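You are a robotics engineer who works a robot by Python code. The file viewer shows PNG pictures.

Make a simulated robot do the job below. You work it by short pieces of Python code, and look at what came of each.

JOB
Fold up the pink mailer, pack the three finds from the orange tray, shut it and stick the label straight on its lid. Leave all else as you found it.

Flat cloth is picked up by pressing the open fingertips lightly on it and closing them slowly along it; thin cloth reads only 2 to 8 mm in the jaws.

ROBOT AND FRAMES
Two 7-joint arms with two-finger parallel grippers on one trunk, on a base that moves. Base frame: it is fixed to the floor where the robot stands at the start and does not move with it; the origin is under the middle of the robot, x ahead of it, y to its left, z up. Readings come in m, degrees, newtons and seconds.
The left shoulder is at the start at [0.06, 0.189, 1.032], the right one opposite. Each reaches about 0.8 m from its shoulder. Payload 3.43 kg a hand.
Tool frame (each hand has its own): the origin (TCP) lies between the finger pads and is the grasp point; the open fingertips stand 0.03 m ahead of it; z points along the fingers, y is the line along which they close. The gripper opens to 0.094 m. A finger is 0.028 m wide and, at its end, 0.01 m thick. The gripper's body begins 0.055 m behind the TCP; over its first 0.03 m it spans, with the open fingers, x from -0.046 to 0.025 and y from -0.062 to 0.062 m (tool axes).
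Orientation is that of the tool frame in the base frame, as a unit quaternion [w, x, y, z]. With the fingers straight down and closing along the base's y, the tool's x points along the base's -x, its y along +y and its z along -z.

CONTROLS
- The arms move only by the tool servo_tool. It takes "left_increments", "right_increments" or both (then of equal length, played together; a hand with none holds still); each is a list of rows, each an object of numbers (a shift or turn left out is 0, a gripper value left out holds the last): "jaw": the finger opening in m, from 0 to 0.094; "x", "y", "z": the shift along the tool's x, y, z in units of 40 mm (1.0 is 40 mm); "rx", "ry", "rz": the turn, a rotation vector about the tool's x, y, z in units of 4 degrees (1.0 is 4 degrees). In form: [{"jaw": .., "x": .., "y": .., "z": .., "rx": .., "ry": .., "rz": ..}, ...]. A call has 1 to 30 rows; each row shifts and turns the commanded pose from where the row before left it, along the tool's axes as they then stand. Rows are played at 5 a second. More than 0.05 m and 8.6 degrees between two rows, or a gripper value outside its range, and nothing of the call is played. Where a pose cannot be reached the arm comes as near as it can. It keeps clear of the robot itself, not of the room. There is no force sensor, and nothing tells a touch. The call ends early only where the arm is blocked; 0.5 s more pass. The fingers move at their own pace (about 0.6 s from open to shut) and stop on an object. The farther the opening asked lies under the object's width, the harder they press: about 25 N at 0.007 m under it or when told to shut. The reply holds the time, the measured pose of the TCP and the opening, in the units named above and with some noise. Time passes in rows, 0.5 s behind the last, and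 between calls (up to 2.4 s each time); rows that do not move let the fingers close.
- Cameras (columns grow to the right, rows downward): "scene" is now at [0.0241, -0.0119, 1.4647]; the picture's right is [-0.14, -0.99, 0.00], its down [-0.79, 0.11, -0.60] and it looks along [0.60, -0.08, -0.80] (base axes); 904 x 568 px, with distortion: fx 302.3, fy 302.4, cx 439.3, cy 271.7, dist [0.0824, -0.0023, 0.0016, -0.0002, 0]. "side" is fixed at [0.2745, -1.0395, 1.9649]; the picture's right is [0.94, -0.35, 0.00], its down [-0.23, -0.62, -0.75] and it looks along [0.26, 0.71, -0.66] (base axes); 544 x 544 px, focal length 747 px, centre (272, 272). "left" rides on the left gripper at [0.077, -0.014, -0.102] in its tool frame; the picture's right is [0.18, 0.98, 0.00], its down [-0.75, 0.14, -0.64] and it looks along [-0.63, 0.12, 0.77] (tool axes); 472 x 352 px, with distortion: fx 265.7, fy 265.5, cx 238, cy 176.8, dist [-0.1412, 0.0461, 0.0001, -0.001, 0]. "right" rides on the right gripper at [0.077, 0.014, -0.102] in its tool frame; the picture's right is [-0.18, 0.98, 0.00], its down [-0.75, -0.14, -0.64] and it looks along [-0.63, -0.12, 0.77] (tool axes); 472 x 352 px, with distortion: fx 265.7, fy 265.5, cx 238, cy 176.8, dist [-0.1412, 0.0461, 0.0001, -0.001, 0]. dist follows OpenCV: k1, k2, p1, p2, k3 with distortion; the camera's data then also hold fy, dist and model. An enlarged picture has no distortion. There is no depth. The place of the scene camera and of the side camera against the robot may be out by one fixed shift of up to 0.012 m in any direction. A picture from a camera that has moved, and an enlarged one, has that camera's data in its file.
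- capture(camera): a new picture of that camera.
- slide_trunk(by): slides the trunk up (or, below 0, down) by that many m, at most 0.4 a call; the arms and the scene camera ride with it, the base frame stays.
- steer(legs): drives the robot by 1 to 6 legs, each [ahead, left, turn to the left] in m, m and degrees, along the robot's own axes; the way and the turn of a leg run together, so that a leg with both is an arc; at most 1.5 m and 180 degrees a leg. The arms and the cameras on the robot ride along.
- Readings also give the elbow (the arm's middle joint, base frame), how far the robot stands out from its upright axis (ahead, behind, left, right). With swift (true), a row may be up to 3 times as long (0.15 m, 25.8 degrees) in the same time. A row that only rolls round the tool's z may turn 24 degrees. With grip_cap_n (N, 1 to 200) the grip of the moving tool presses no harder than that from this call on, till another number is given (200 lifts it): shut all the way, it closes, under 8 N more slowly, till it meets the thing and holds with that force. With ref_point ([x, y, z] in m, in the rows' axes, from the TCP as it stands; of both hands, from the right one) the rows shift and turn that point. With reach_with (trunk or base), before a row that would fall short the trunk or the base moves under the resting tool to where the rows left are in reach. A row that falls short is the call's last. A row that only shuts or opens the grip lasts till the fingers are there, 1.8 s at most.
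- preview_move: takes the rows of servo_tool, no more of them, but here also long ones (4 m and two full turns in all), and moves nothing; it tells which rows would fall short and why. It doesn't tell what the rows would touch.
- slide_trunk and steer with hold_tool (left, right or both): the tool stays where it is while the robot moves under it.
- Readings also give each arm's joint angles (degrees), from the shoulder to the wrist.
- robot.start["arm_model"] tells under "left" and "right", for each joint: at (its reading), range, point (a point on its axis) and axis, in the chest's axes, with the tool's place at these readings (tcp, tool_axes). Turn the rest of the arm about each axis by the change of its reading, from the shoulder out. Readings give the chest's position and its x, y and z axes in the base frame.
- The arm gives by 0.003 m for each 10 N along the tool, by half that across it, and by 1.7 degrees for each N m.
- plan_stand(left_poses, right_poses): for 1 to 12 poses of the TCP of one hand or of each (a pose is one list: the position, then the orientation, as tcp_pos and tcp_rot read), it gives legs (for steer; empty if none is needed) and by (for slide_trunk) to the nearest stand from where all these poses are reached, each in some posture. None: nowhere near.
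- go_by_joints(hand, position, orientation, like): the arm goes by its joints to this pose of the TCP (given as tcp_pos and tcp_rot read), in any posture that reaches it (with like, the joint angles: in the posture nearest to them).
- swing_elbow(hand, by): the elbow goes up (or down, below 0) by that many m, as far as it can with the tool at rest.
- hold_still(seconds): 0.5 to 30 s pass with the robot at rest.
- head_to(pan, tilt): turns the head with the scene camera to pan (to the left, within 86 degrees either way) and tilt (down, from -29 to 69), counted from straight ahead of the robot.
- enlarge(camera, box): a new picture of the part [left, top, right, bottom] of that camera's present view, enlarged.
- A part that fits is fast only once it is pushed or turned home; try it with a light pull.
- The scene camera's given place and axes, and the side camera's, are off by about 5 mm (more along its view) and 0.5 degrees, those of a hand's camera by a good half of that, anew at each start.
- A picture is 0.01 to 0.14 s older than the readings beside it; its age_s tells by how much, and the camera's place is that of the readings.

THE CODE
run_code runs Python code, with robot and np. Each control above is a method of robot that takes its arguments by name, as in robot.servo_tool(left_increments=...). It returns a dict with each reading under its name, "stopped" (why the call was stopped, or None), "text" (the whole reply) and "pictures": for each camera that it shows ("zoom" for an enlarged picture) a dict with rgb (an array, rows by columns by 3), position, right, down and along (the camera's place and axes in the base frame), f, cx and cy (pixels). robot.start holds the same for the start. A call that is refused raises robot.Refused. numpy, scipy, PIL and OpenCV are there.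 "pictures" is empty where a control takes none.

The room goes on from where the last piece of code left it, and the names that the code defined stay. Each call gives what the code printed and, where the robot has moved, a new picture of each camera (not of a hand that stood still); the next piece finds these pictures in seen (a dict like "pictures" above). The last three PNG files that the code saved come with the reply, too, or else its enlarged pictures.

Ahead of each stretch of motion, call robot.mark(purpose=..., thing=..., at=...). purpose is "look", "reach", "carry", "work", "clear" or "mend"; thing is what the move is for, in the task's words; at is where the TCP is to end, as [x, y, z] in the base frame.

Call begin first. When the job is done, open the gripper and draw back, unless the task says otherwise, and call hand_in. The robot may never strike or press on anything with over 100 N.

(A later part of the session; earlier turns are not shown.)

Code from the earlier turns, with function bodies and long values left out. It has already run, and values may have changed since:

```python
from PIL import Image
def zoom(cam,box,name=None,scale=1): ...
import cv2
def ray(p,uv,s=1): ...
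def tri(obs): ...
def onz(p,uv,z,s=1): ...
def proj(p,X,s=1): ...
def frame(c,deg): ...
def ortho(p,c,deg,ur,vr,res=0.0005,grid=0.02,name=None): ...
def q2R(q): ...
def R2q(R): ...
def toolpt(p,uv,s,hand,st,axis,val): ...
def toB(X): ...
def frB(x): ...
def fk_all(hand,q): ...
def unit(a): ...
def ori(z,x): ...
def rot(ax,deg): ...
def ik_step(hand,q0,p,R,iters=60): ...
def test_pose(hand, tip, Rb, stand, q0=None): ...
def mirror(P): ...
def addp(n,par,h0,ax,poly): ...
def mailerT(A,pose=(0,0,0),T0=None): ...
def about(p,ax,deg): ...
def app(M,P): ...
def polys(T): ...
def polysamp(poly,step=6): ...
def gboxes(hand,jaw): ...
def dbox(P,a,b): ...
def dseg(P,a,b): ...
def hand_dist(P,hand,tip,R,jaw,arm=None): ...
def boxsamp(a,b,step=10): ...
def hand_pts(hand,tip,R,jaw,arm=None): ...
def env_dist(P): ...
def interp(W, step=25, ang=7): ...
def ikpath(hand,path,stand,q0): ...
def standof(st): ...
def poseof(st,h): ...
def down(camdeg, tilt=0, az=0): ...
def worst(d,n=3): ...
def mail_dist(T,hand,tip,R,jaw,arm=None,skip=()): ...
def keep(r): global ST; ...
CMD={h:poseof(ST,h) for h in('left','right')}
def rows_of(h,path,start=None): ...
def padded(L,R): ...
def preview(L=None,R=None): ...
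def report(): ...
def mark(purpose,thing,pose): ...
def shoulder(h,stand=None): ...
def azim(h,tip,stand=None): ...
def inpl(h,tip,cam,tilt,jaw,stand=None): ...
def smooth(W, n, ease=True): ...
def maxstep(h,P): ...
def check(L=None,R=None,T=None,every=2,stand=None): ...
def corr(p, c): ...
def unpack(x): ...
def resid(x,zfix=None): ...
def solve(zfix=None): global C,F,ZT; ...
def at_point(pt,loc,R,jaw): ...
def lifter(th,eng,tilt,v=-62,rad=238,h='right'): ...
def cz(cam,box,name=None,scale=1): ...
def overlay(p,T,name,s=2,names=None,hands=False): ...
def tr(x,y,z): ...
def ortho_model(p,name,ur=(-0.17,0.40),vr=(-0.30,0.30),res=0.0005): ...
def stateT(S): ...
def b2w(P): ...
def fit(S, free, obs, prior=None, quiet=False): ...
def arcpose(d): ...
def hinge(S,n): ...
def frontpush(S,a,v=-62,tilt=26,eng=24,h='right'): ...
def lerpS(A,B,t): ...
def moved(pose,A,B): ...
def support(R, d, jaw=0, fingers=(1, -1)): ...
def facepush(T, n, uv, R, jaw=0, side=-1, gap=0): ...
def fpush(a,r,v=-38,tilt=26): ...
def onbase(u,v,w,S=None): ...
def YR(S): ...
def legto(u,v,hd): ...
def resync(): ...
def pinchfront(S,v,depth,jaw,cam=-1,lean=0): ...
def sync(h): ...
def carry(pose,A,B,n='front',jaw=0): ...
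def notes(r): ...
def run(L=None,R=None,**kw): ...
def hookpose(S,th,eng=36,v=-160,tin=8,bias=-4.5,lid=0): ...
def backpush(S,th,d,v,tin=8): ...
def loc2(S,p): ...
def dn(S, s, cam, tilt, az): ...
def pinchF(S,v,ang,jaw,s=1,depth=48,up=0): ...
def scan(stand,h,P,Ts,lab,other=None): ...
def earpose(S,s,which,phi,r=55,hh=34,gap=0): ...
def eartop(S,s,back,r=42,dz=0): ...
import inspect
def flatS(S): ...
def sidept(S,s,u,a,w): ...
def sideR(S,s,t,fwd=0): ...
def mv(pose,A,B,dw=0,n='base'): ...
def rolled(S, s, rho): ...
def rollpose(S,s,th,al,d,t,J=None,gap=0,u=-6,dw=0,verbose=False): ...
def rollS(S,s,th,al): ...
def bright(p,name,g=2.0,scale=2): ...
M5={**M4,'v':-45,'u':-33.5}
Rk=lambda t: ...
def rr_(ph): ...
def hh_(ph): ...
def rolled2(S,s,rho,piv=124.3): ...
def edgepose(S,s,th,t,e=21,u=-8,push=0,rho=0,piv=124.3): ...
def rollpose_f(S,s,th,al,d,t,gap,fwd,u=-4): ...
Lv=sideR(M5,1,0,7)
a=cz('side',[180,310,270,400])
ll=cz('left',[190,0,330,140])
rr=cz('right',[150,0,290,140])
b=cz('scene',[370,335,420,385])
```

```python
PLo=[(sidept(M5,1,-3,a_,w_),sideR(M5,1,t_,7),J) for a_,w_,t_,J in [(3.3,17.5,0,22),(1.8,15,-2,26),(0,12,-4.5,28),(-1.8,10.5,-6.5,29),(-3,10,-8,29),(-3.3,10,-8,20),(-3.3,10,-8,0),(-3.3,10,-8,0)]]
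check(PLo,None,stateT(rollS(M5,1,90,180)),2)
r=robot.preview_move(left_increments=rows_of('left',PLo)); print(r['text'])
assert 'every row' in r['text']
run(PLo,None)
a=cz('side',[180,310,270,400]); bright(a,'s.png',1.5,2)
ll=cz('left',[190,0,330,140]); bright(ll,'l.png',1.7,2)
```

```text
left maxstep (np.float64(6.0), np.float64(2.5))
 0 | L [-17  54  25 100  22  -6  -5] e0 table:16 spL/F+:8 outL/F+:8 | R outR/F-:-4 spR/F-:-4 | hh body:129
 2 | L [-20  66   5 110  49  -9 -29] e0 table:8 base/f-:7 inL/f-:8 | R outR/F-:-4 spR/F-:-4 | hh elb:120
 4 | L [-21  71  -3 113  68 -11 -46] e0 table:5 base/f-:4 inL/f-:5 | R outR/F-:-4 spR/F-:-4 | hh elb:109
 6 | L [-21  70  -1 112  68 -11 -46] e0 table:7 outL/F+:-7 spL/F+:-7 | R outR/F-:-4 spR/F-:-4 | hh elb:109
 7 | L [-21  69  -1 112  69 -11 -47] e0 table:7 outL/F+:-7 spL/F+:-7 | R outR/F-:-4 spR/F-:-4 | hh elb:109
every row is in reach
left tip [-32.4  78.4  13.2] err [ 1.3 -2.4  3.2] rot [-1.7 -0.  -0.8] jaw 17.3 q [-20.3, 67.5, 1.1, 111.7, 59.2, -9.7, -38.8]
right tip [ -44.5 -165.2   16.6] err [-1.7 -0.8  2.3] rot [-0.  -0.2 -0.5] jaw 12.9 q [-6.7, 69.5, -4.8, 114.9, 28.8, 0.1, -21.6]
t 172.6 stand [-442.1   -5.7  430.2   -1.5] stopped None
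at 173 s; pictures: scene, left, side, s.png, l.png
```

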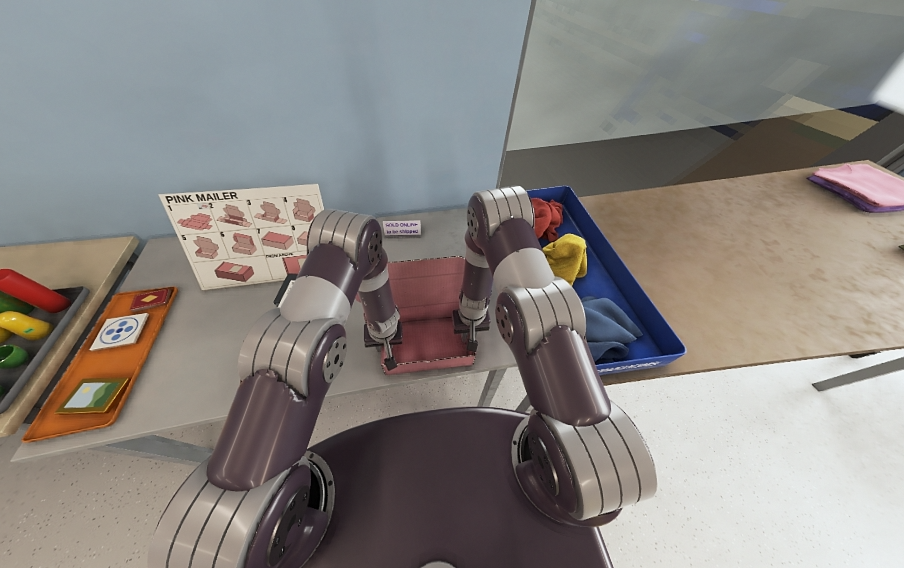

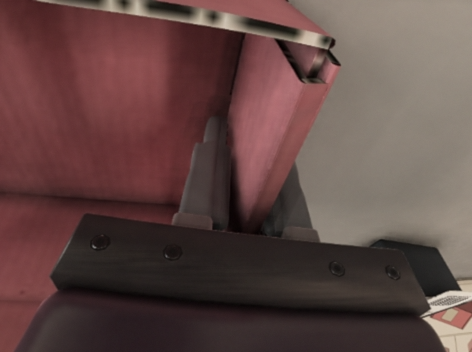

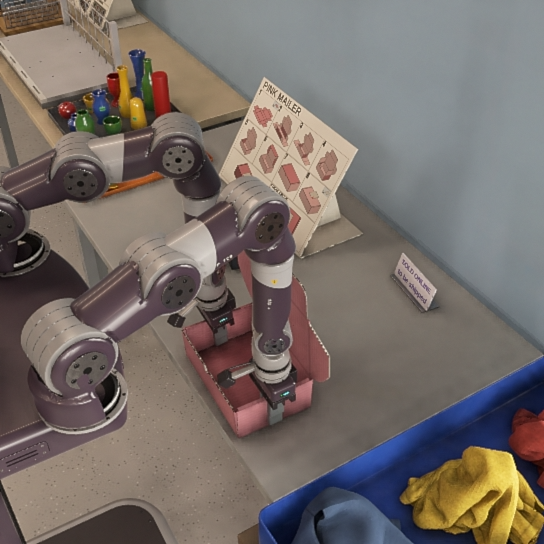

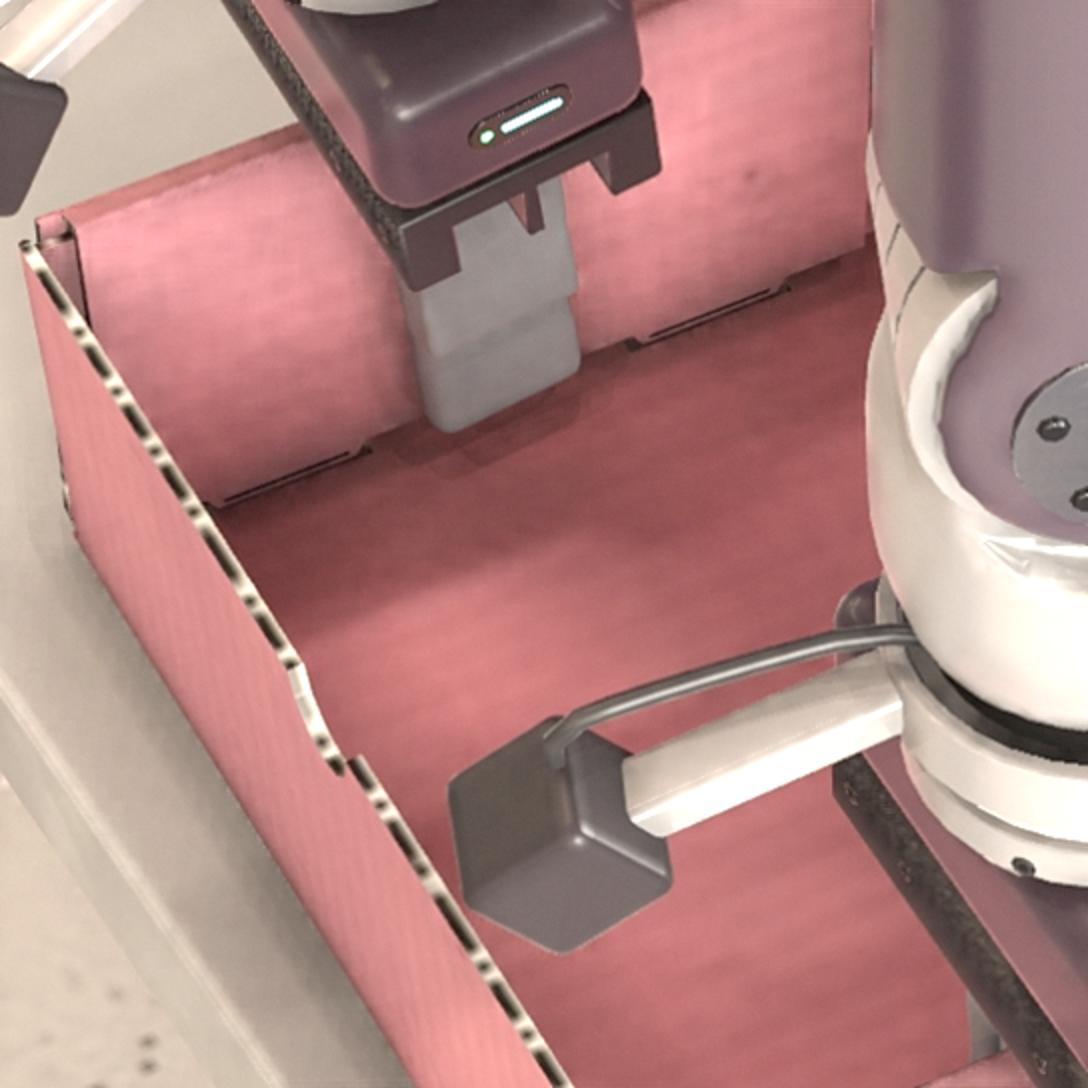

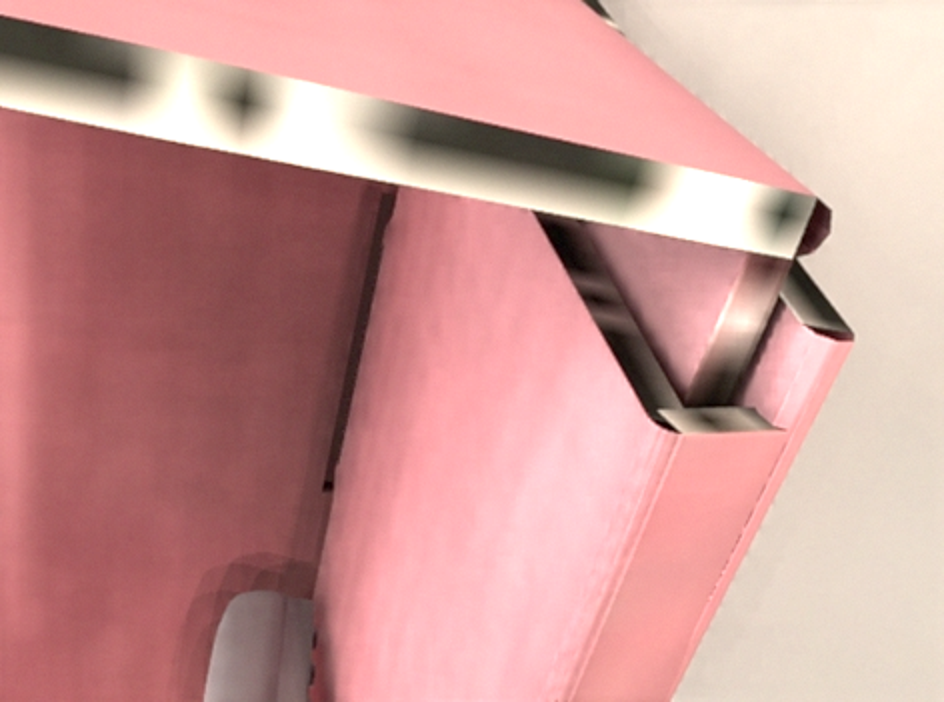

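```python
a=cz('side',[225,375,285,435]); bright(a,'s.png',1.25,2)
S=rollS({**M5,'v':-45.3},-1,90,180)
def zoomov(p,Ts,names,name,s=2,g=1.3):
    im=np.clip((p['rgb']/255.)**0.8*g*255,0,255).astype(np.uint8)
    im=np.array(Image.fromarray(im).resize((int(im.shape[1]*s),int(im.shape[0]*s)),Image.BICUBIC))
    for T,col in zip(Ts,[(0,255,0),(0,120,255),(255,255,0)]):
        for n in names:
            P=polys(T)[n]
            q=np.array([proj(p,b2w(x) if False else frB(x),s) for x in P])
            cv2.polylines(im,[np.round(q*16).astype(np.int32)],True,col,1,cv2.LINE_AA,4)
    Image.fromarray(im).save(name)
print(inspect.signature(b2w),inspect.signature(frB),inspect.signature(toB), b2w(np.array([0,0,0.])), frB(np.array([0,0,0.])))
b=cz('scene',[455,335,495,375]); bright(b,'c.png',1.6,1.2)
a2=cz('side',[275,350,335,410]); bright(a2,'s2.png',1.25,2)
```

```text
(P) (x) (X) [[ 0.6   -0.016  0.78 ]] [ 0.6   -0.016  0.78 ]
at 173 s; pictures: s.png, c.png, s2.png
```

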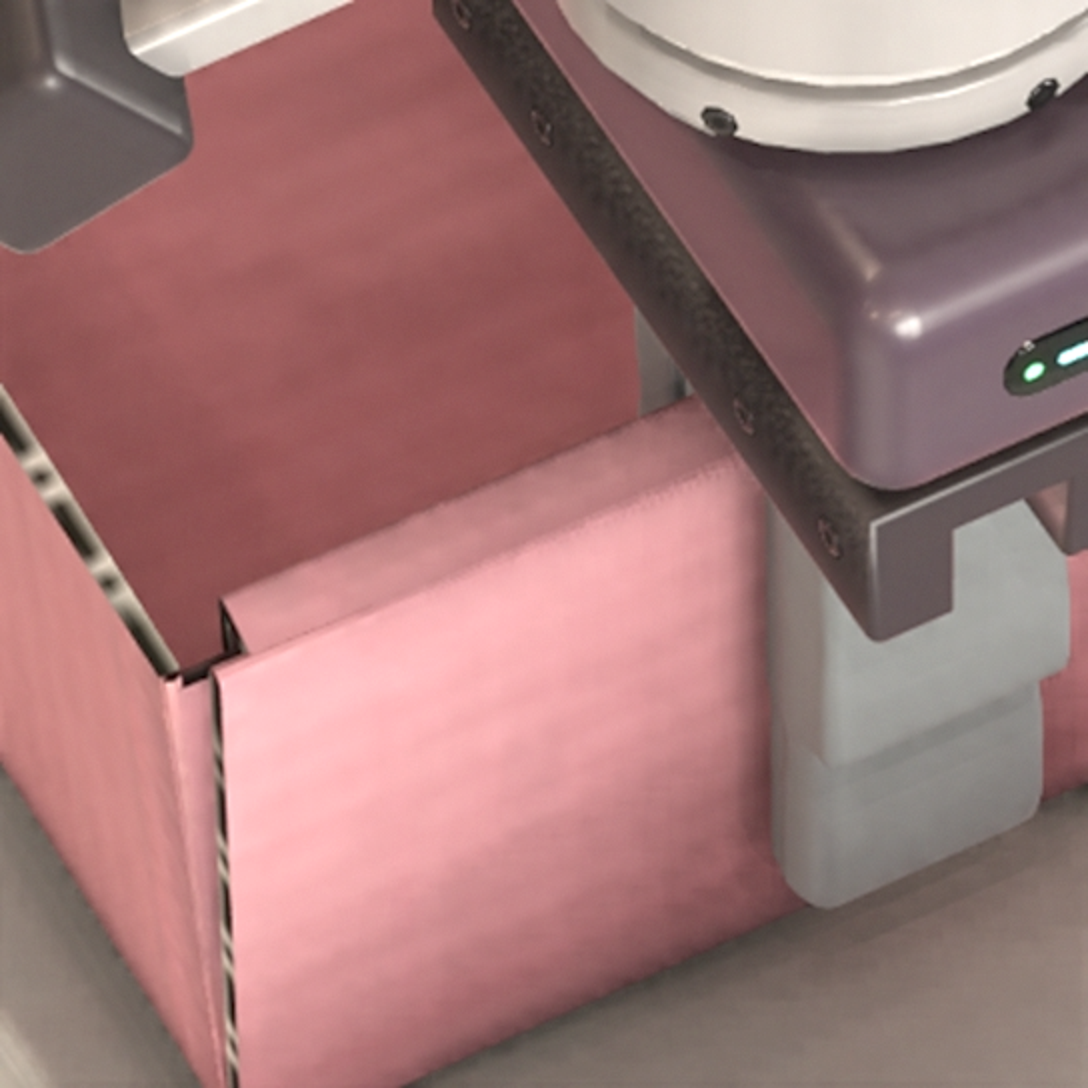

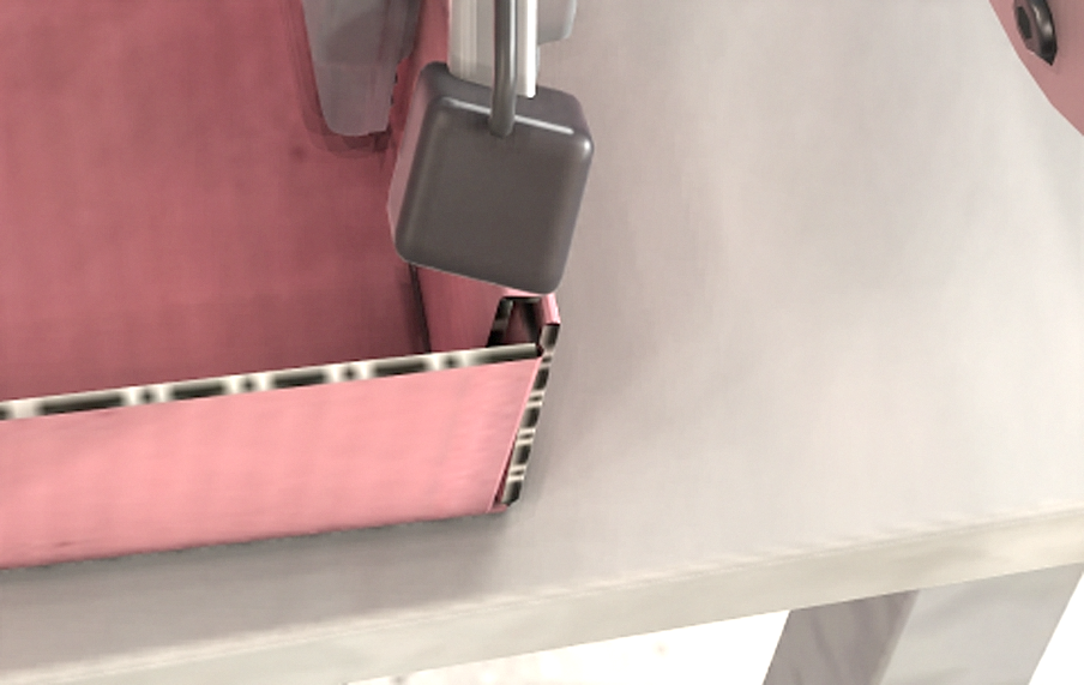

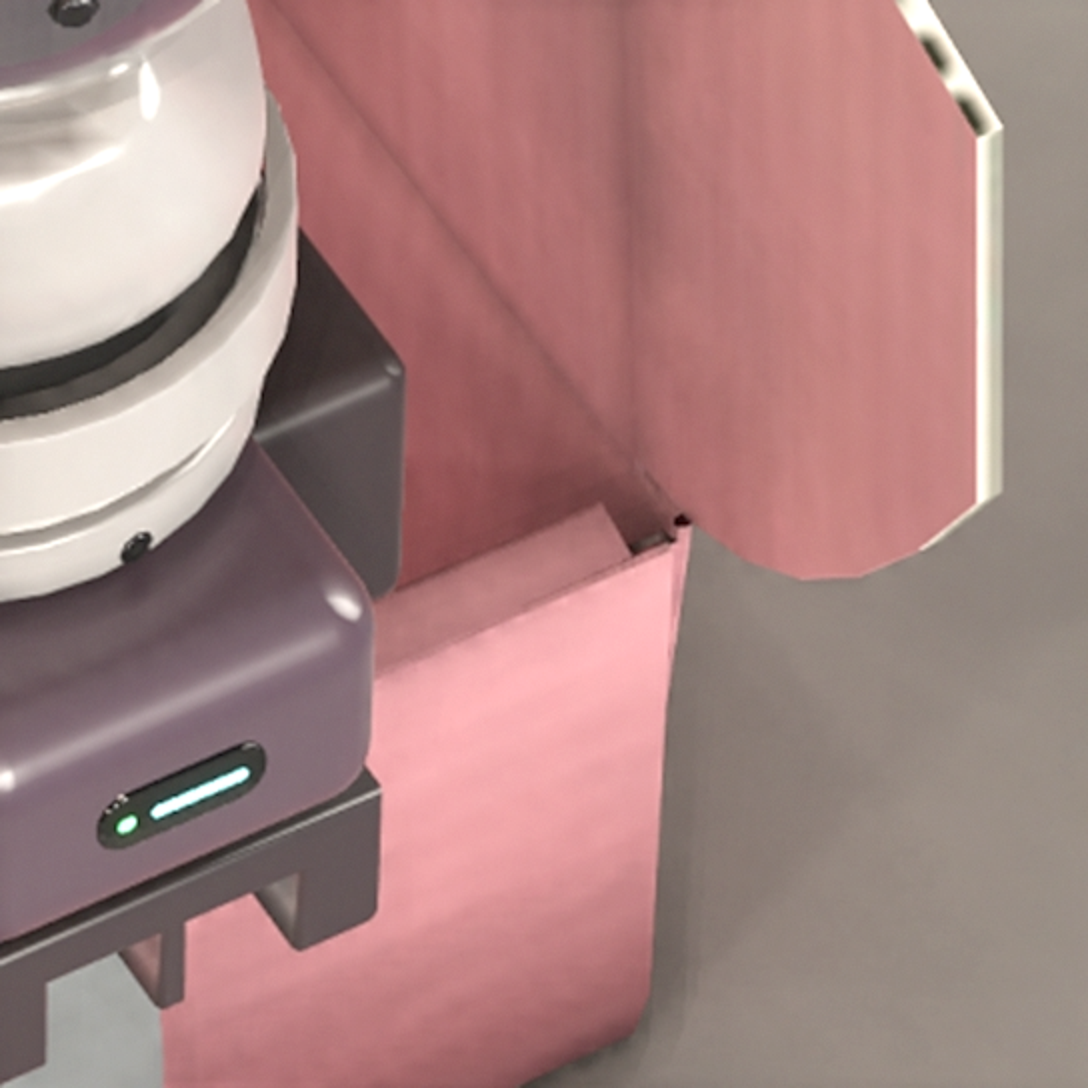

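```python
mark('work','left inner wall of the pink mailer',(sidept(M5,1,-3,-3.3,9),sideR(M5,1,-8,7),0))
run([(sidept(M5,1,-3,-4,w_),sideR(M5,1,-8,7),0) for w_ in [6,2,0.5]],None)
a=cz('side',[180,310,270,400]); bright(a,'s.png',1.5,2)
ll=cz('left',[190,0,330,140]); bright(ll,'l.png',1.7,2)
```

```text
left tip [-31.7  78.5  11.8] err [ 2.  -3.  11.3] rot [-2.1 -0.1 -0.9] jaw 17.4 q [-20.1, 67.9, 1.3, 111.0, 58.7, -9.3, -38.7]
right tip [ -44.5 -165.4   16.6] err [-1.6 -1.   2.3] rot [-0.  -0.2 -0.5] jaw 12.9 q [-6.6, 69.8, -5.1, 114.9, 28.7, 0.2, -21.5]
t 173.5 stand [-444.1   -7.4  430.7   -1.5] stopped None
at 174 s; pictures: scene, side, s.png, l.png
```

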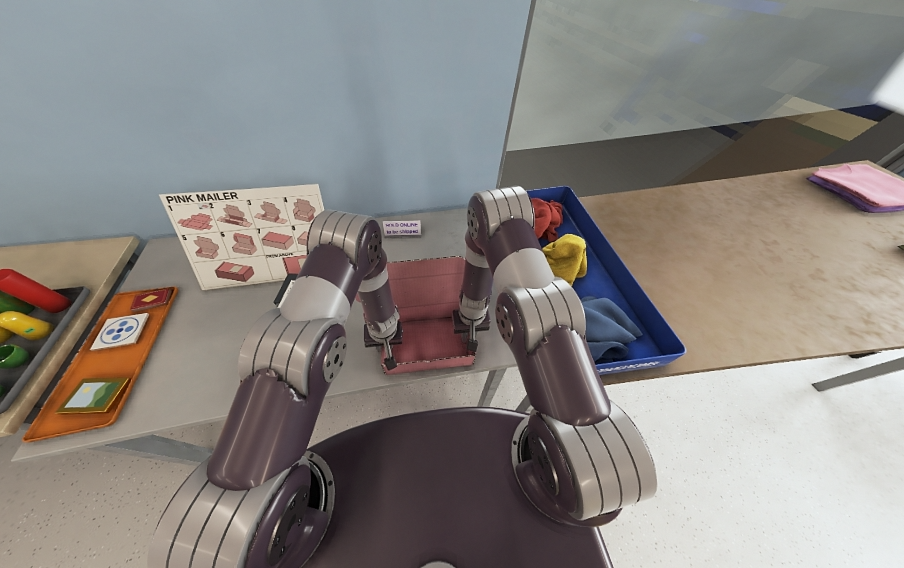

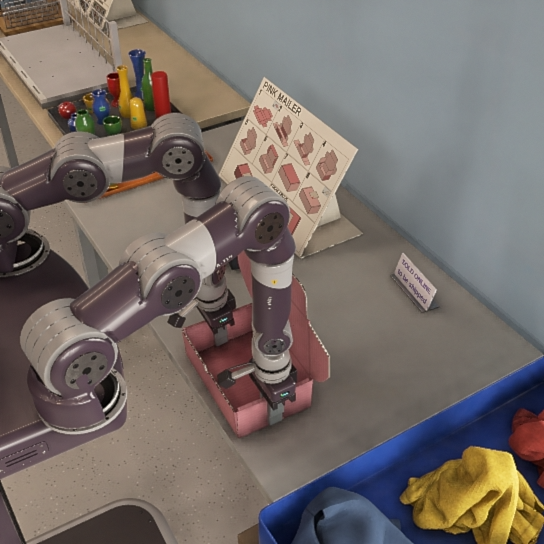

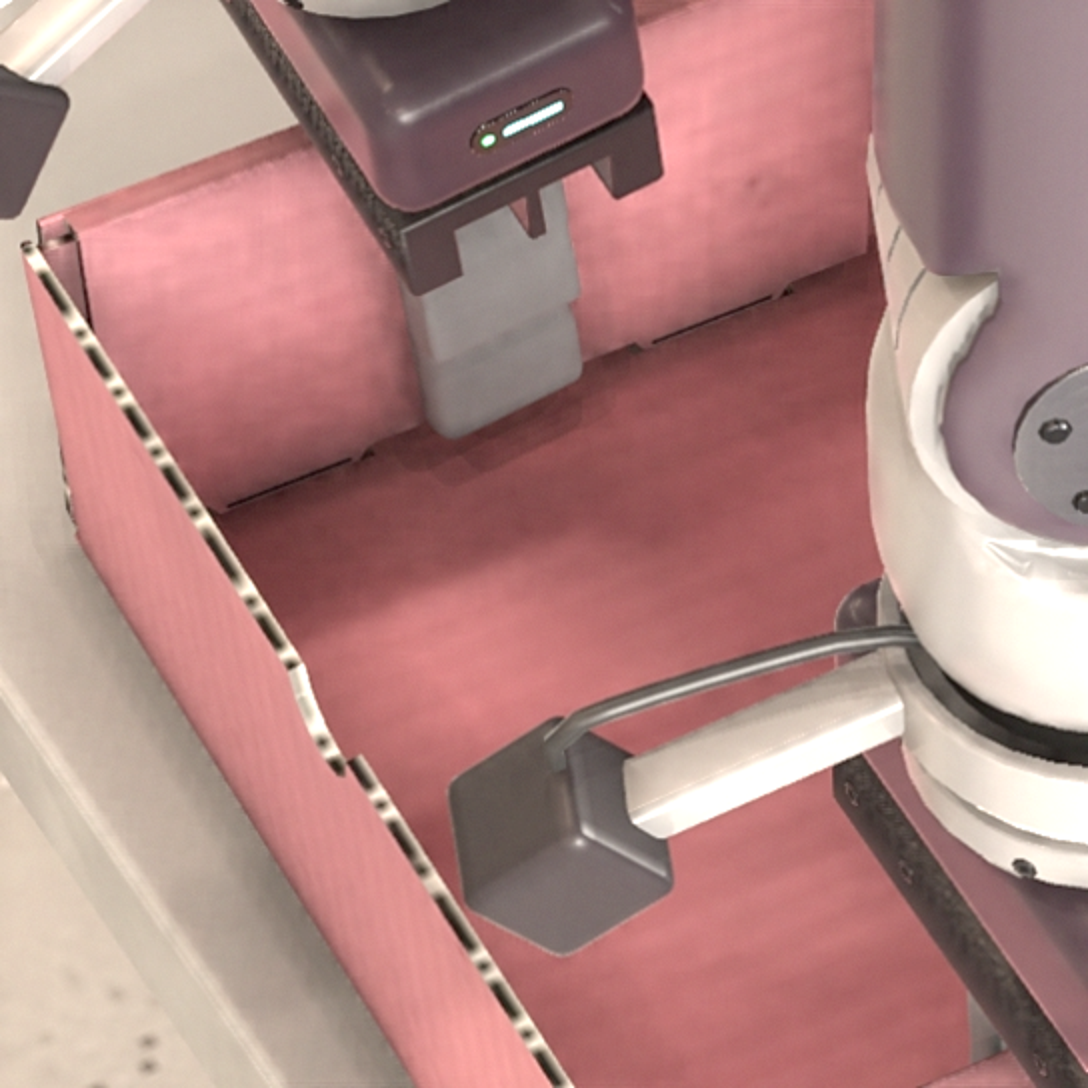

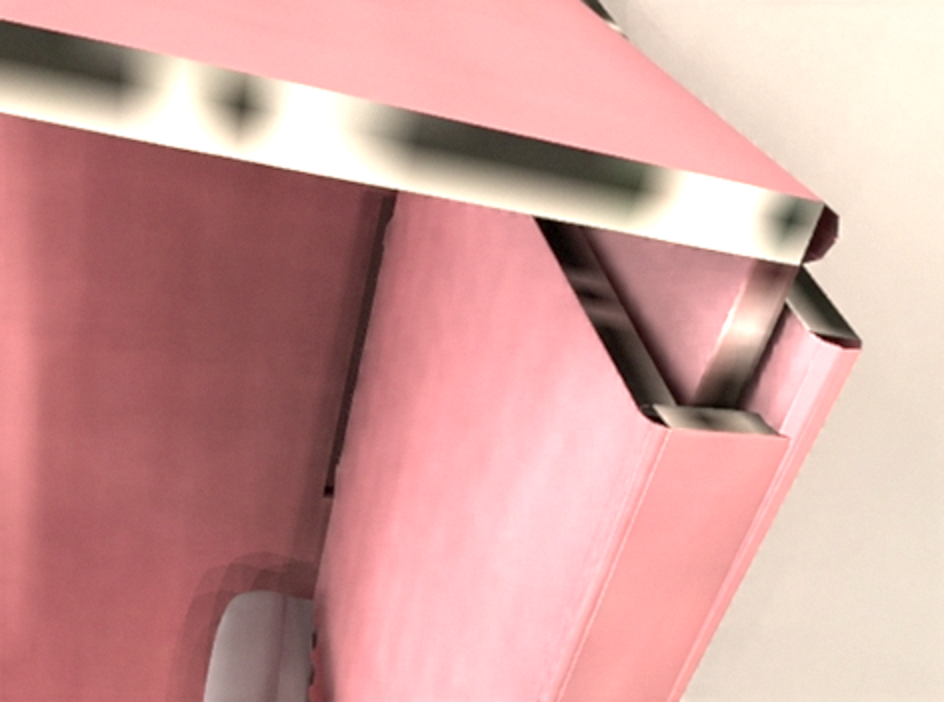

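```python
run([(sidept(M5,1,-3,a_,w_),sideR(M5,1,t_,7),J) for a_,w_,t_,J in [(-3,7,-7.5,10),(-1.8,11,-7,20),(-1.5,13,-6.5,32)]],None)
a=cz('side',[180,310,270,400]); bright(a,'s.png',1.5,2)
ll=cz('left',[190,0,330,140]); bright(ll,'l.png',1.7,2)
```

```text
left tip [-35.1  79.4  13.8] err [-1.4  0.3  0.8] rot [ 0.  -0.1  0.2] jaw 31.8 q [-20.7, 67.0, 2.1, 111.8, 59.3, -10.2, -37.8]
right tip [ -43.5 -164.5   16.7] err [-0.6 -0.1  2.4] rot [-0.  -0.2 -0.1] jaw 12.9 q [-6.8, 69.0, -3.9, 114.5, 28.9, 0.1, -22.0]
t 175.5 stand [-442.8   -7.8  430.3   -1.5] stopped None
at 176 s; pictures: scene, left, side, s.png, l.png
```

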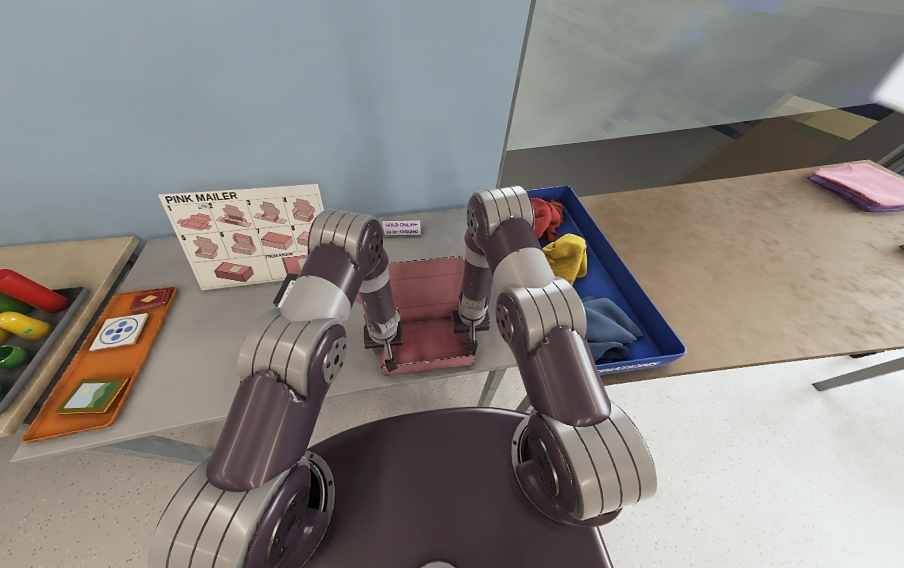

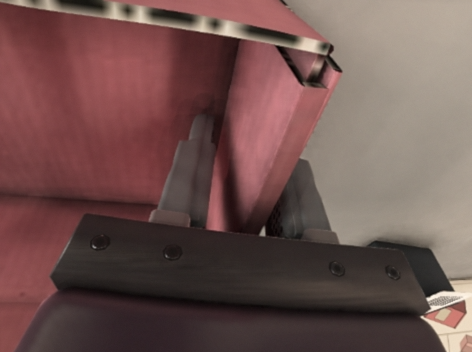

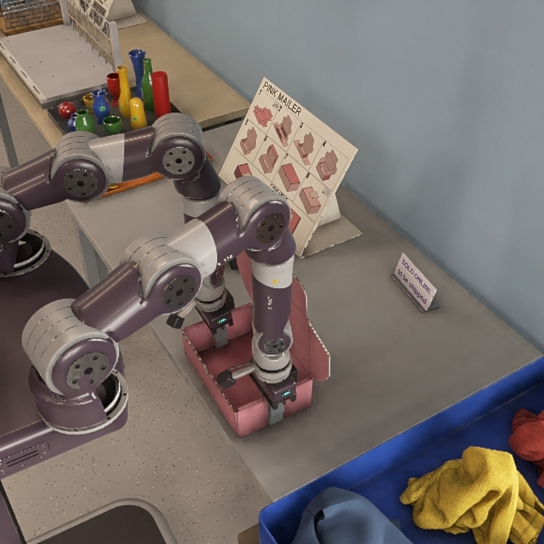

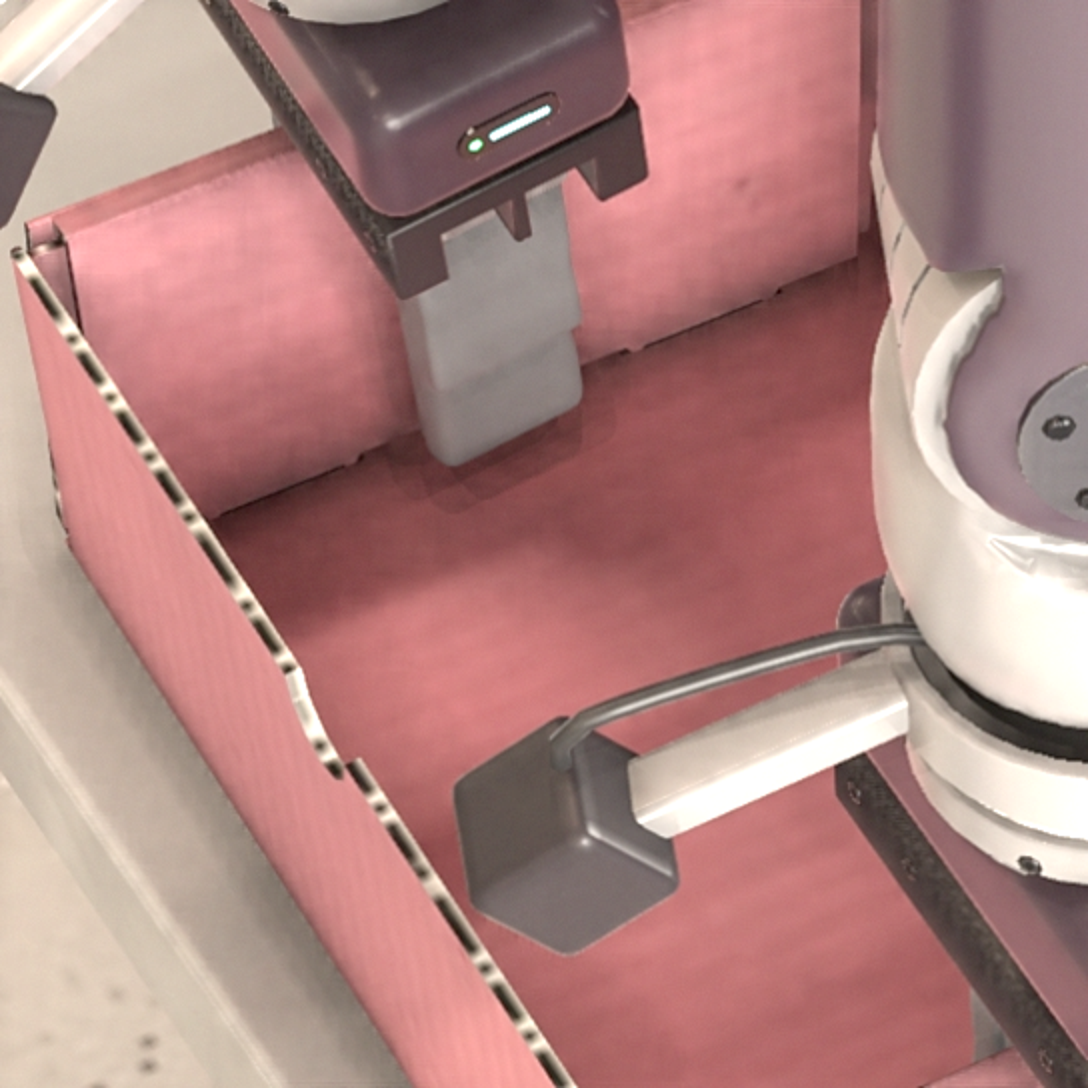

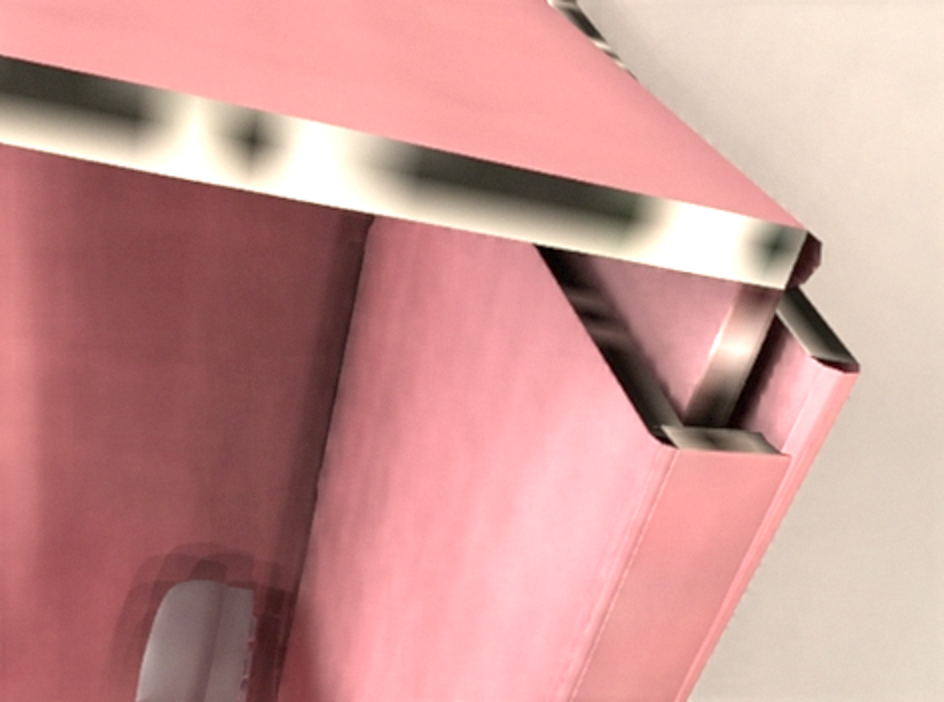

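```python
PLp=[(sidept(M5,1,-3,a_,w_),sideR(M5,1,t_,f_),J) for a_,w_,t_,f_,J in [(-0.5,25,-5.5,7,33),(1,48,-4,7,33),(2.5,72,-2,7,32),(5,90,-1,6,26),(9,93,0,5,8),(10,88,0,5,0),(10,81,0,5,0),(10,75,0,5,0),(10,72,0,5,0)]]
Rc=CMD['right']
PRp=[(Rc[0]+[0,dv,dw],Rc[1],0) for dv,dw in [(0,0),(-0.3,-3),(-0.6,-6.5),(-1,-9.5),(-1,-10),(-1,-10),(-0.5,-5),(0,0),(0,0)]]
check(PLp,PRp,stateT(rollS(rollS(M5,1,90,180),-1,90,180)),2)
mark('work','left inner wall of the pink mailer',PLp[-1])
run(PLp,PRp)
a=cz('side',[180,310,270,400]); bright(a,'s.png',1.5,2)
a=cz('side',[225,375,285,435]); bright(a,'s2.png',1.25,2)
rr=cz('right',[150,0,290,140]); bright(rr,'r.png',2.2,2)
```

```text
left maxstep (np.float64(24.1), np.float64(2.0))
right maxstep (np.float64(5.0), np.float64(0.0))
 0 | L [-20  65   2 113  59  -9 -39] e0 table:21 inL/f-:9 outL/F+:12 | R [ -7  73 -10 116   4   1   4] e0 table:14 outR/F-:-4 spR/F-:-4 | hh elb:118
 2 | L [-18  56   3 118  57  -5 -38] e0 table:69 inL/f-:12 spL/f-:12 | R [ -7  72  -5 113   2   1   5] e0 table:8 outR/F-:-3 spR/F-:-3 | hh body:127
 4 | L [ -17   59  -11  125  137   -2 -120] e0 table:92 spL/f+:12 outL/f+:13 | R [ -7  71  -3 111   2   0   5] e0 table:4 spR/F+:-4 inR/F+:-4 | hh body:128
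 6 | L [-17  57  -3 120 113  -2 -96] e0 table:80 spL/f+:0 inL/f+:0 | R [ -7  69  -1 111   1   1   6] e0 table:9 outR/F-:-3 spR/F-:-3 | hh body:123
 8 | L [-17  55   5 115 104  -2 -86] e0 table:71 spL/f+:-4 inL/f+:-4 | R [ -7  68   0 111   1   1   6] e0 table:14 outR/F-:-4 spR/F-:-4 | hh body:122
left tip [-36.9  69.   79.7] err [-3.   1.5  7.7] rot [ 0.2 -0.7 -0.1] jaw 0.0 q [-17.9, 54.7, 1.7, 119.0, 68.3, -2.0, -50.4]
right tip [ -44.5 -165.2   13.2] err [-1.6 -0.8 -1.1] rot [ 0.1 -0.4 -0.1] jaw 13.1 q [-6.7, 67.4, 0.5, 111.5, 29.1, 0.2, -22.2]
t 178.2 stand [-444.6   -7.6  430.9   -1.5] stopped None
at 178 s; pictures: scene, right, left, side, s.png, s2.png, r.png
```

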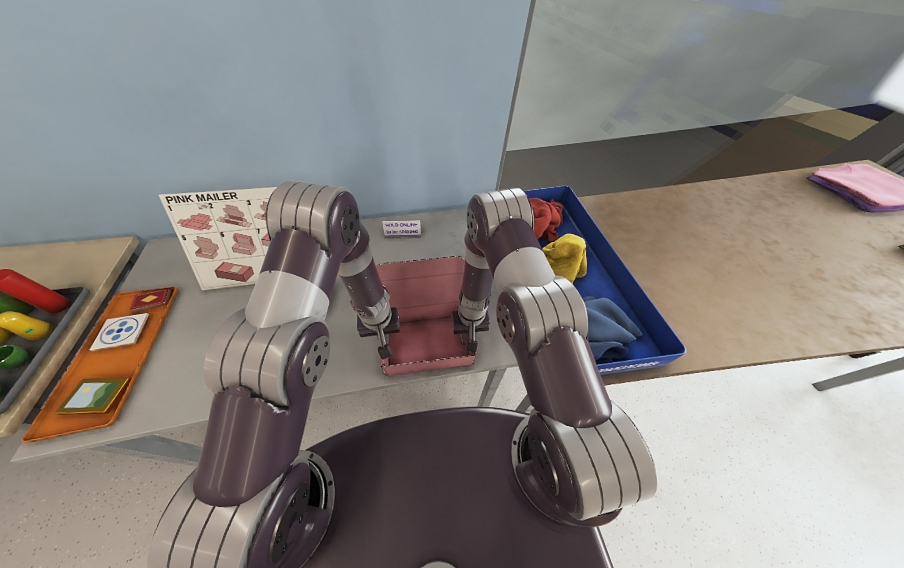

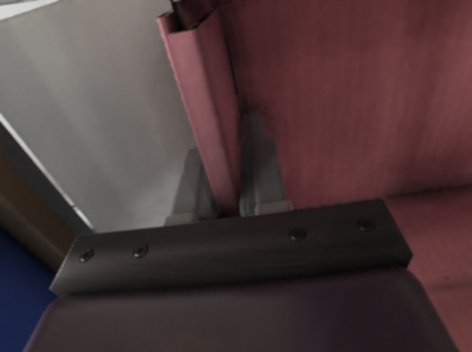

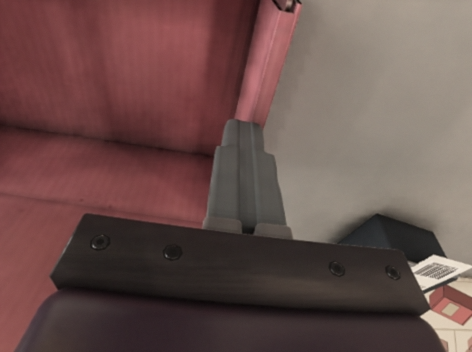

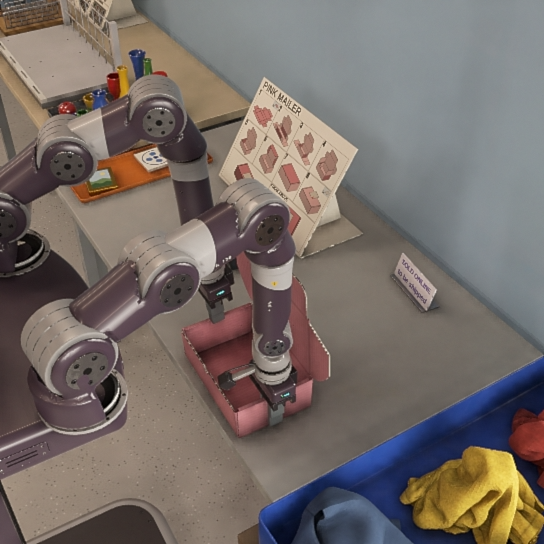

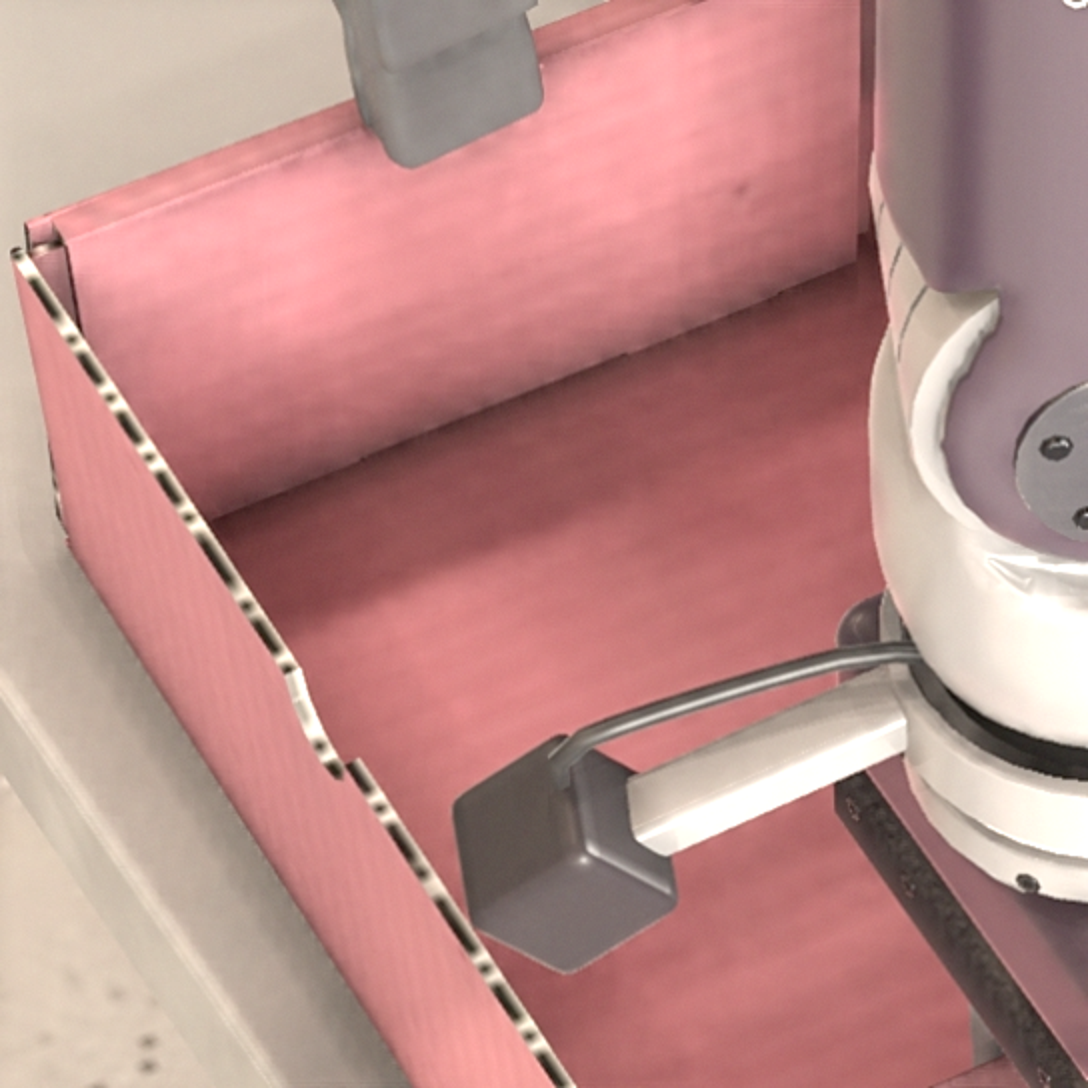

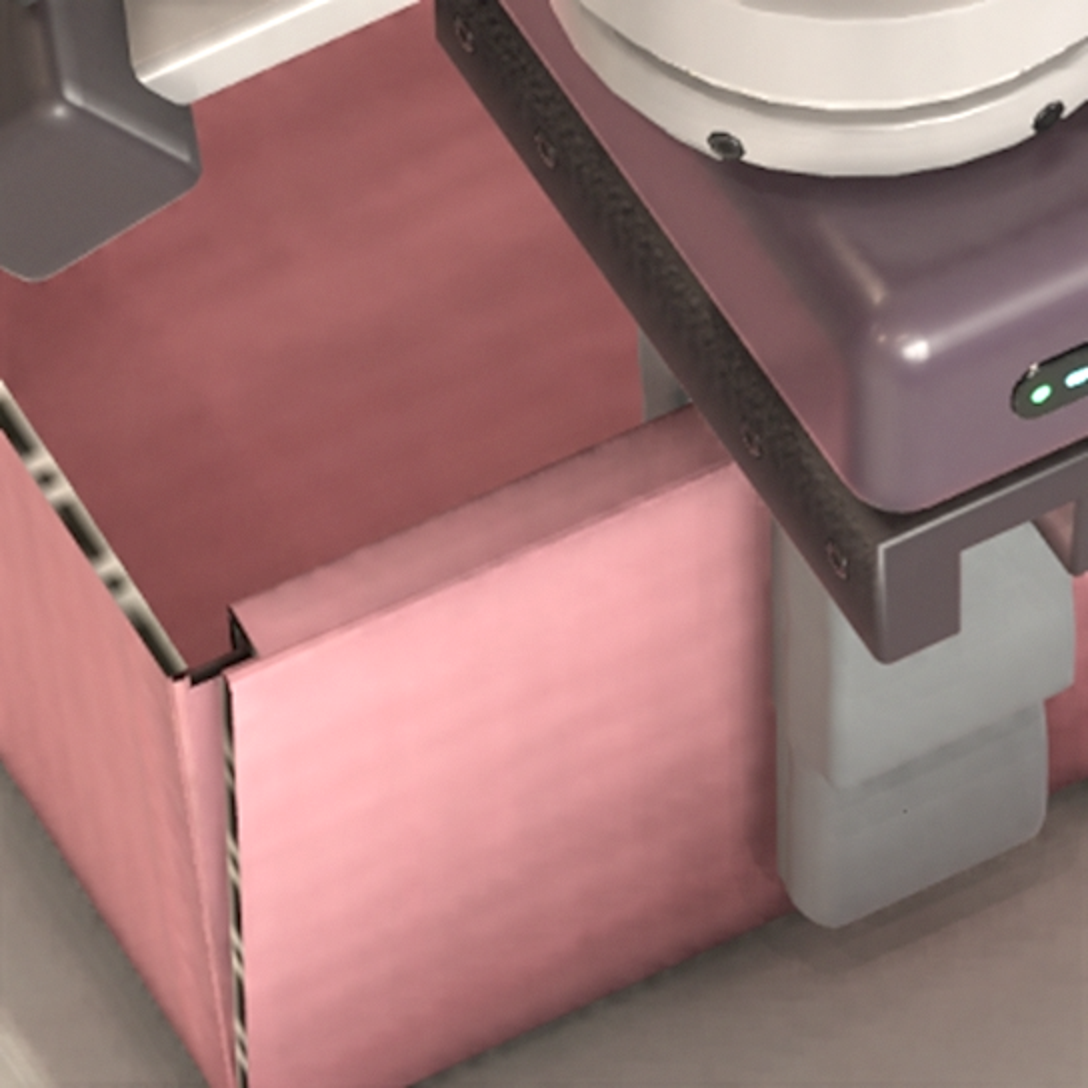

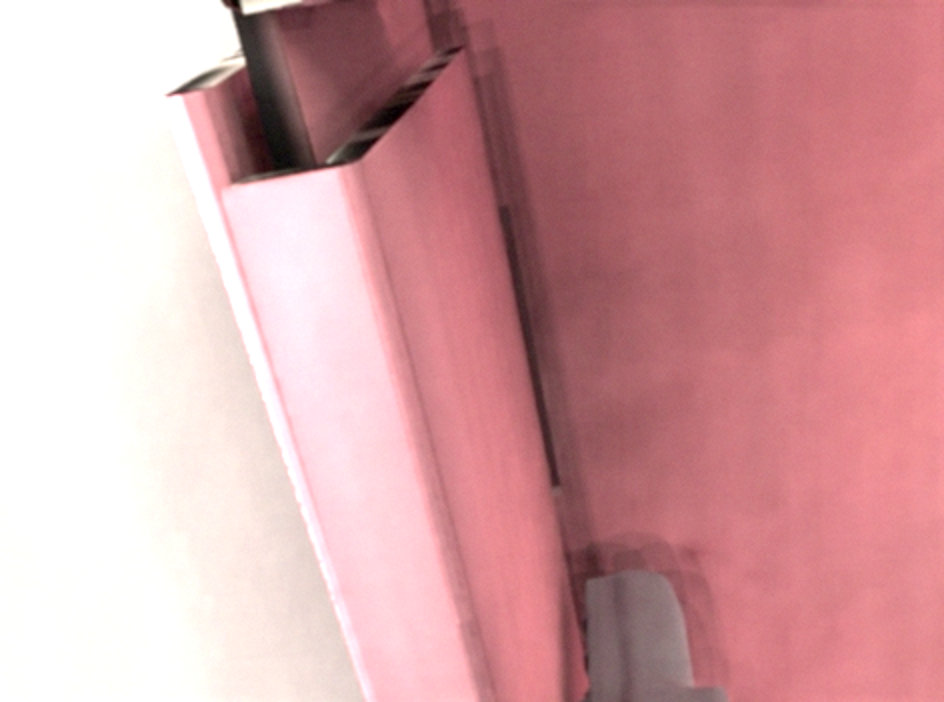

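```python
M6=rollS(rollS({**M5,'v':-45.3,'yaw':-1.4},1,90,180),-1,90,180)
PRq=[(sidept(M6,-1,-6,a_,w_),sideR(M6,-1,0),J) for a_,w_,J in [(3.3,13.5,24),(3.3,24,32),(3.3,48,33),(3.5,72,32),(5,90,26),(9,93,8),(9.5,88,0),(9.5,81,0),(9.5,75,0),(9.5,71.5,0)]]
Lc=CMD['left']
PLq=[(Lc[0]+[0,0,dw],Lc[1],0) for dw in [2.5,5]+[5]*8]
check(PLq,PRq,stateT(M6),3)
mark('work','right inner wall of the pink mailer',PRq[-1])
run(PLq,PRq)
a=cz('side',[225,375,285,435]); bright(a,'s2.png',1.25,2)
rr=cz('right',[170,0,310,140]); bright(rr,'r.png',2.2,2)
b=cz('scene',[445,315,495,375]); bright(b,'c.png',1.9,1.2)
```

```text
left maxstep (np.float64(2.5), np.float64(0.0))
right maxstep (np.float64(24.0), np.float64(0.2))
 0 | L [-17  62 -10 123  90  -2 -72] e0 table:73 spL/f+:-4 inL/f+:-4 | R [ -7  74 -11 116   3   1   4] e0 table:14 spR/F-:9 outR/F-:9 | hh body:123
 3 | L [-17  61  -8 122 102  -2 -84] e0 table:76 spL/f+:-3 inL/f+:-3 | R [ -7  60  -5 119   0   6   7] e0 table:72 outR/f-:12 spR/f-:12 | hh body:122
 6 | L [-17  61  -8 122 103  -2 -85] e0 table:76 spL/f+:-3 inL/f+:-3 | R [ -8  56  -1 118   0   8   8] e0 table:88 outR/f-:9 spR/f-:9 | hh body:116
 9 | L [-17  61  -8 122 103  -2 -85] e0 table:76 spL/f+:-3 inL/f+:-3 | R [ -8  57   2 115   0   6   8] e0 table:72 spR/f-:-3 inR/f-:-3 | hh body:116
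left tip [-37.6  68.7  80.9] err [-3.6  1.2  3.9] rot [-0.  -0.6 -0.1] jaw 0.0 q [-17.8, 56.0, -0.8, 120.2, 69.3, -1.9, -51.3]
right tip [ -42.9 -157.6   80.3] err [-0.6  1.   8.8] rot [-0.  -0.2 -0.3] jaw 0.2 q [-8.0, 61.2, -10.2, 123.0, -0.5, 5.7, 8.6]
t 180.5 stand [-443.4   -6.3  430.4   -1.5] stopped None
at 180 s; pictures: scene, right, side, s2.png, r.png, c.png
```

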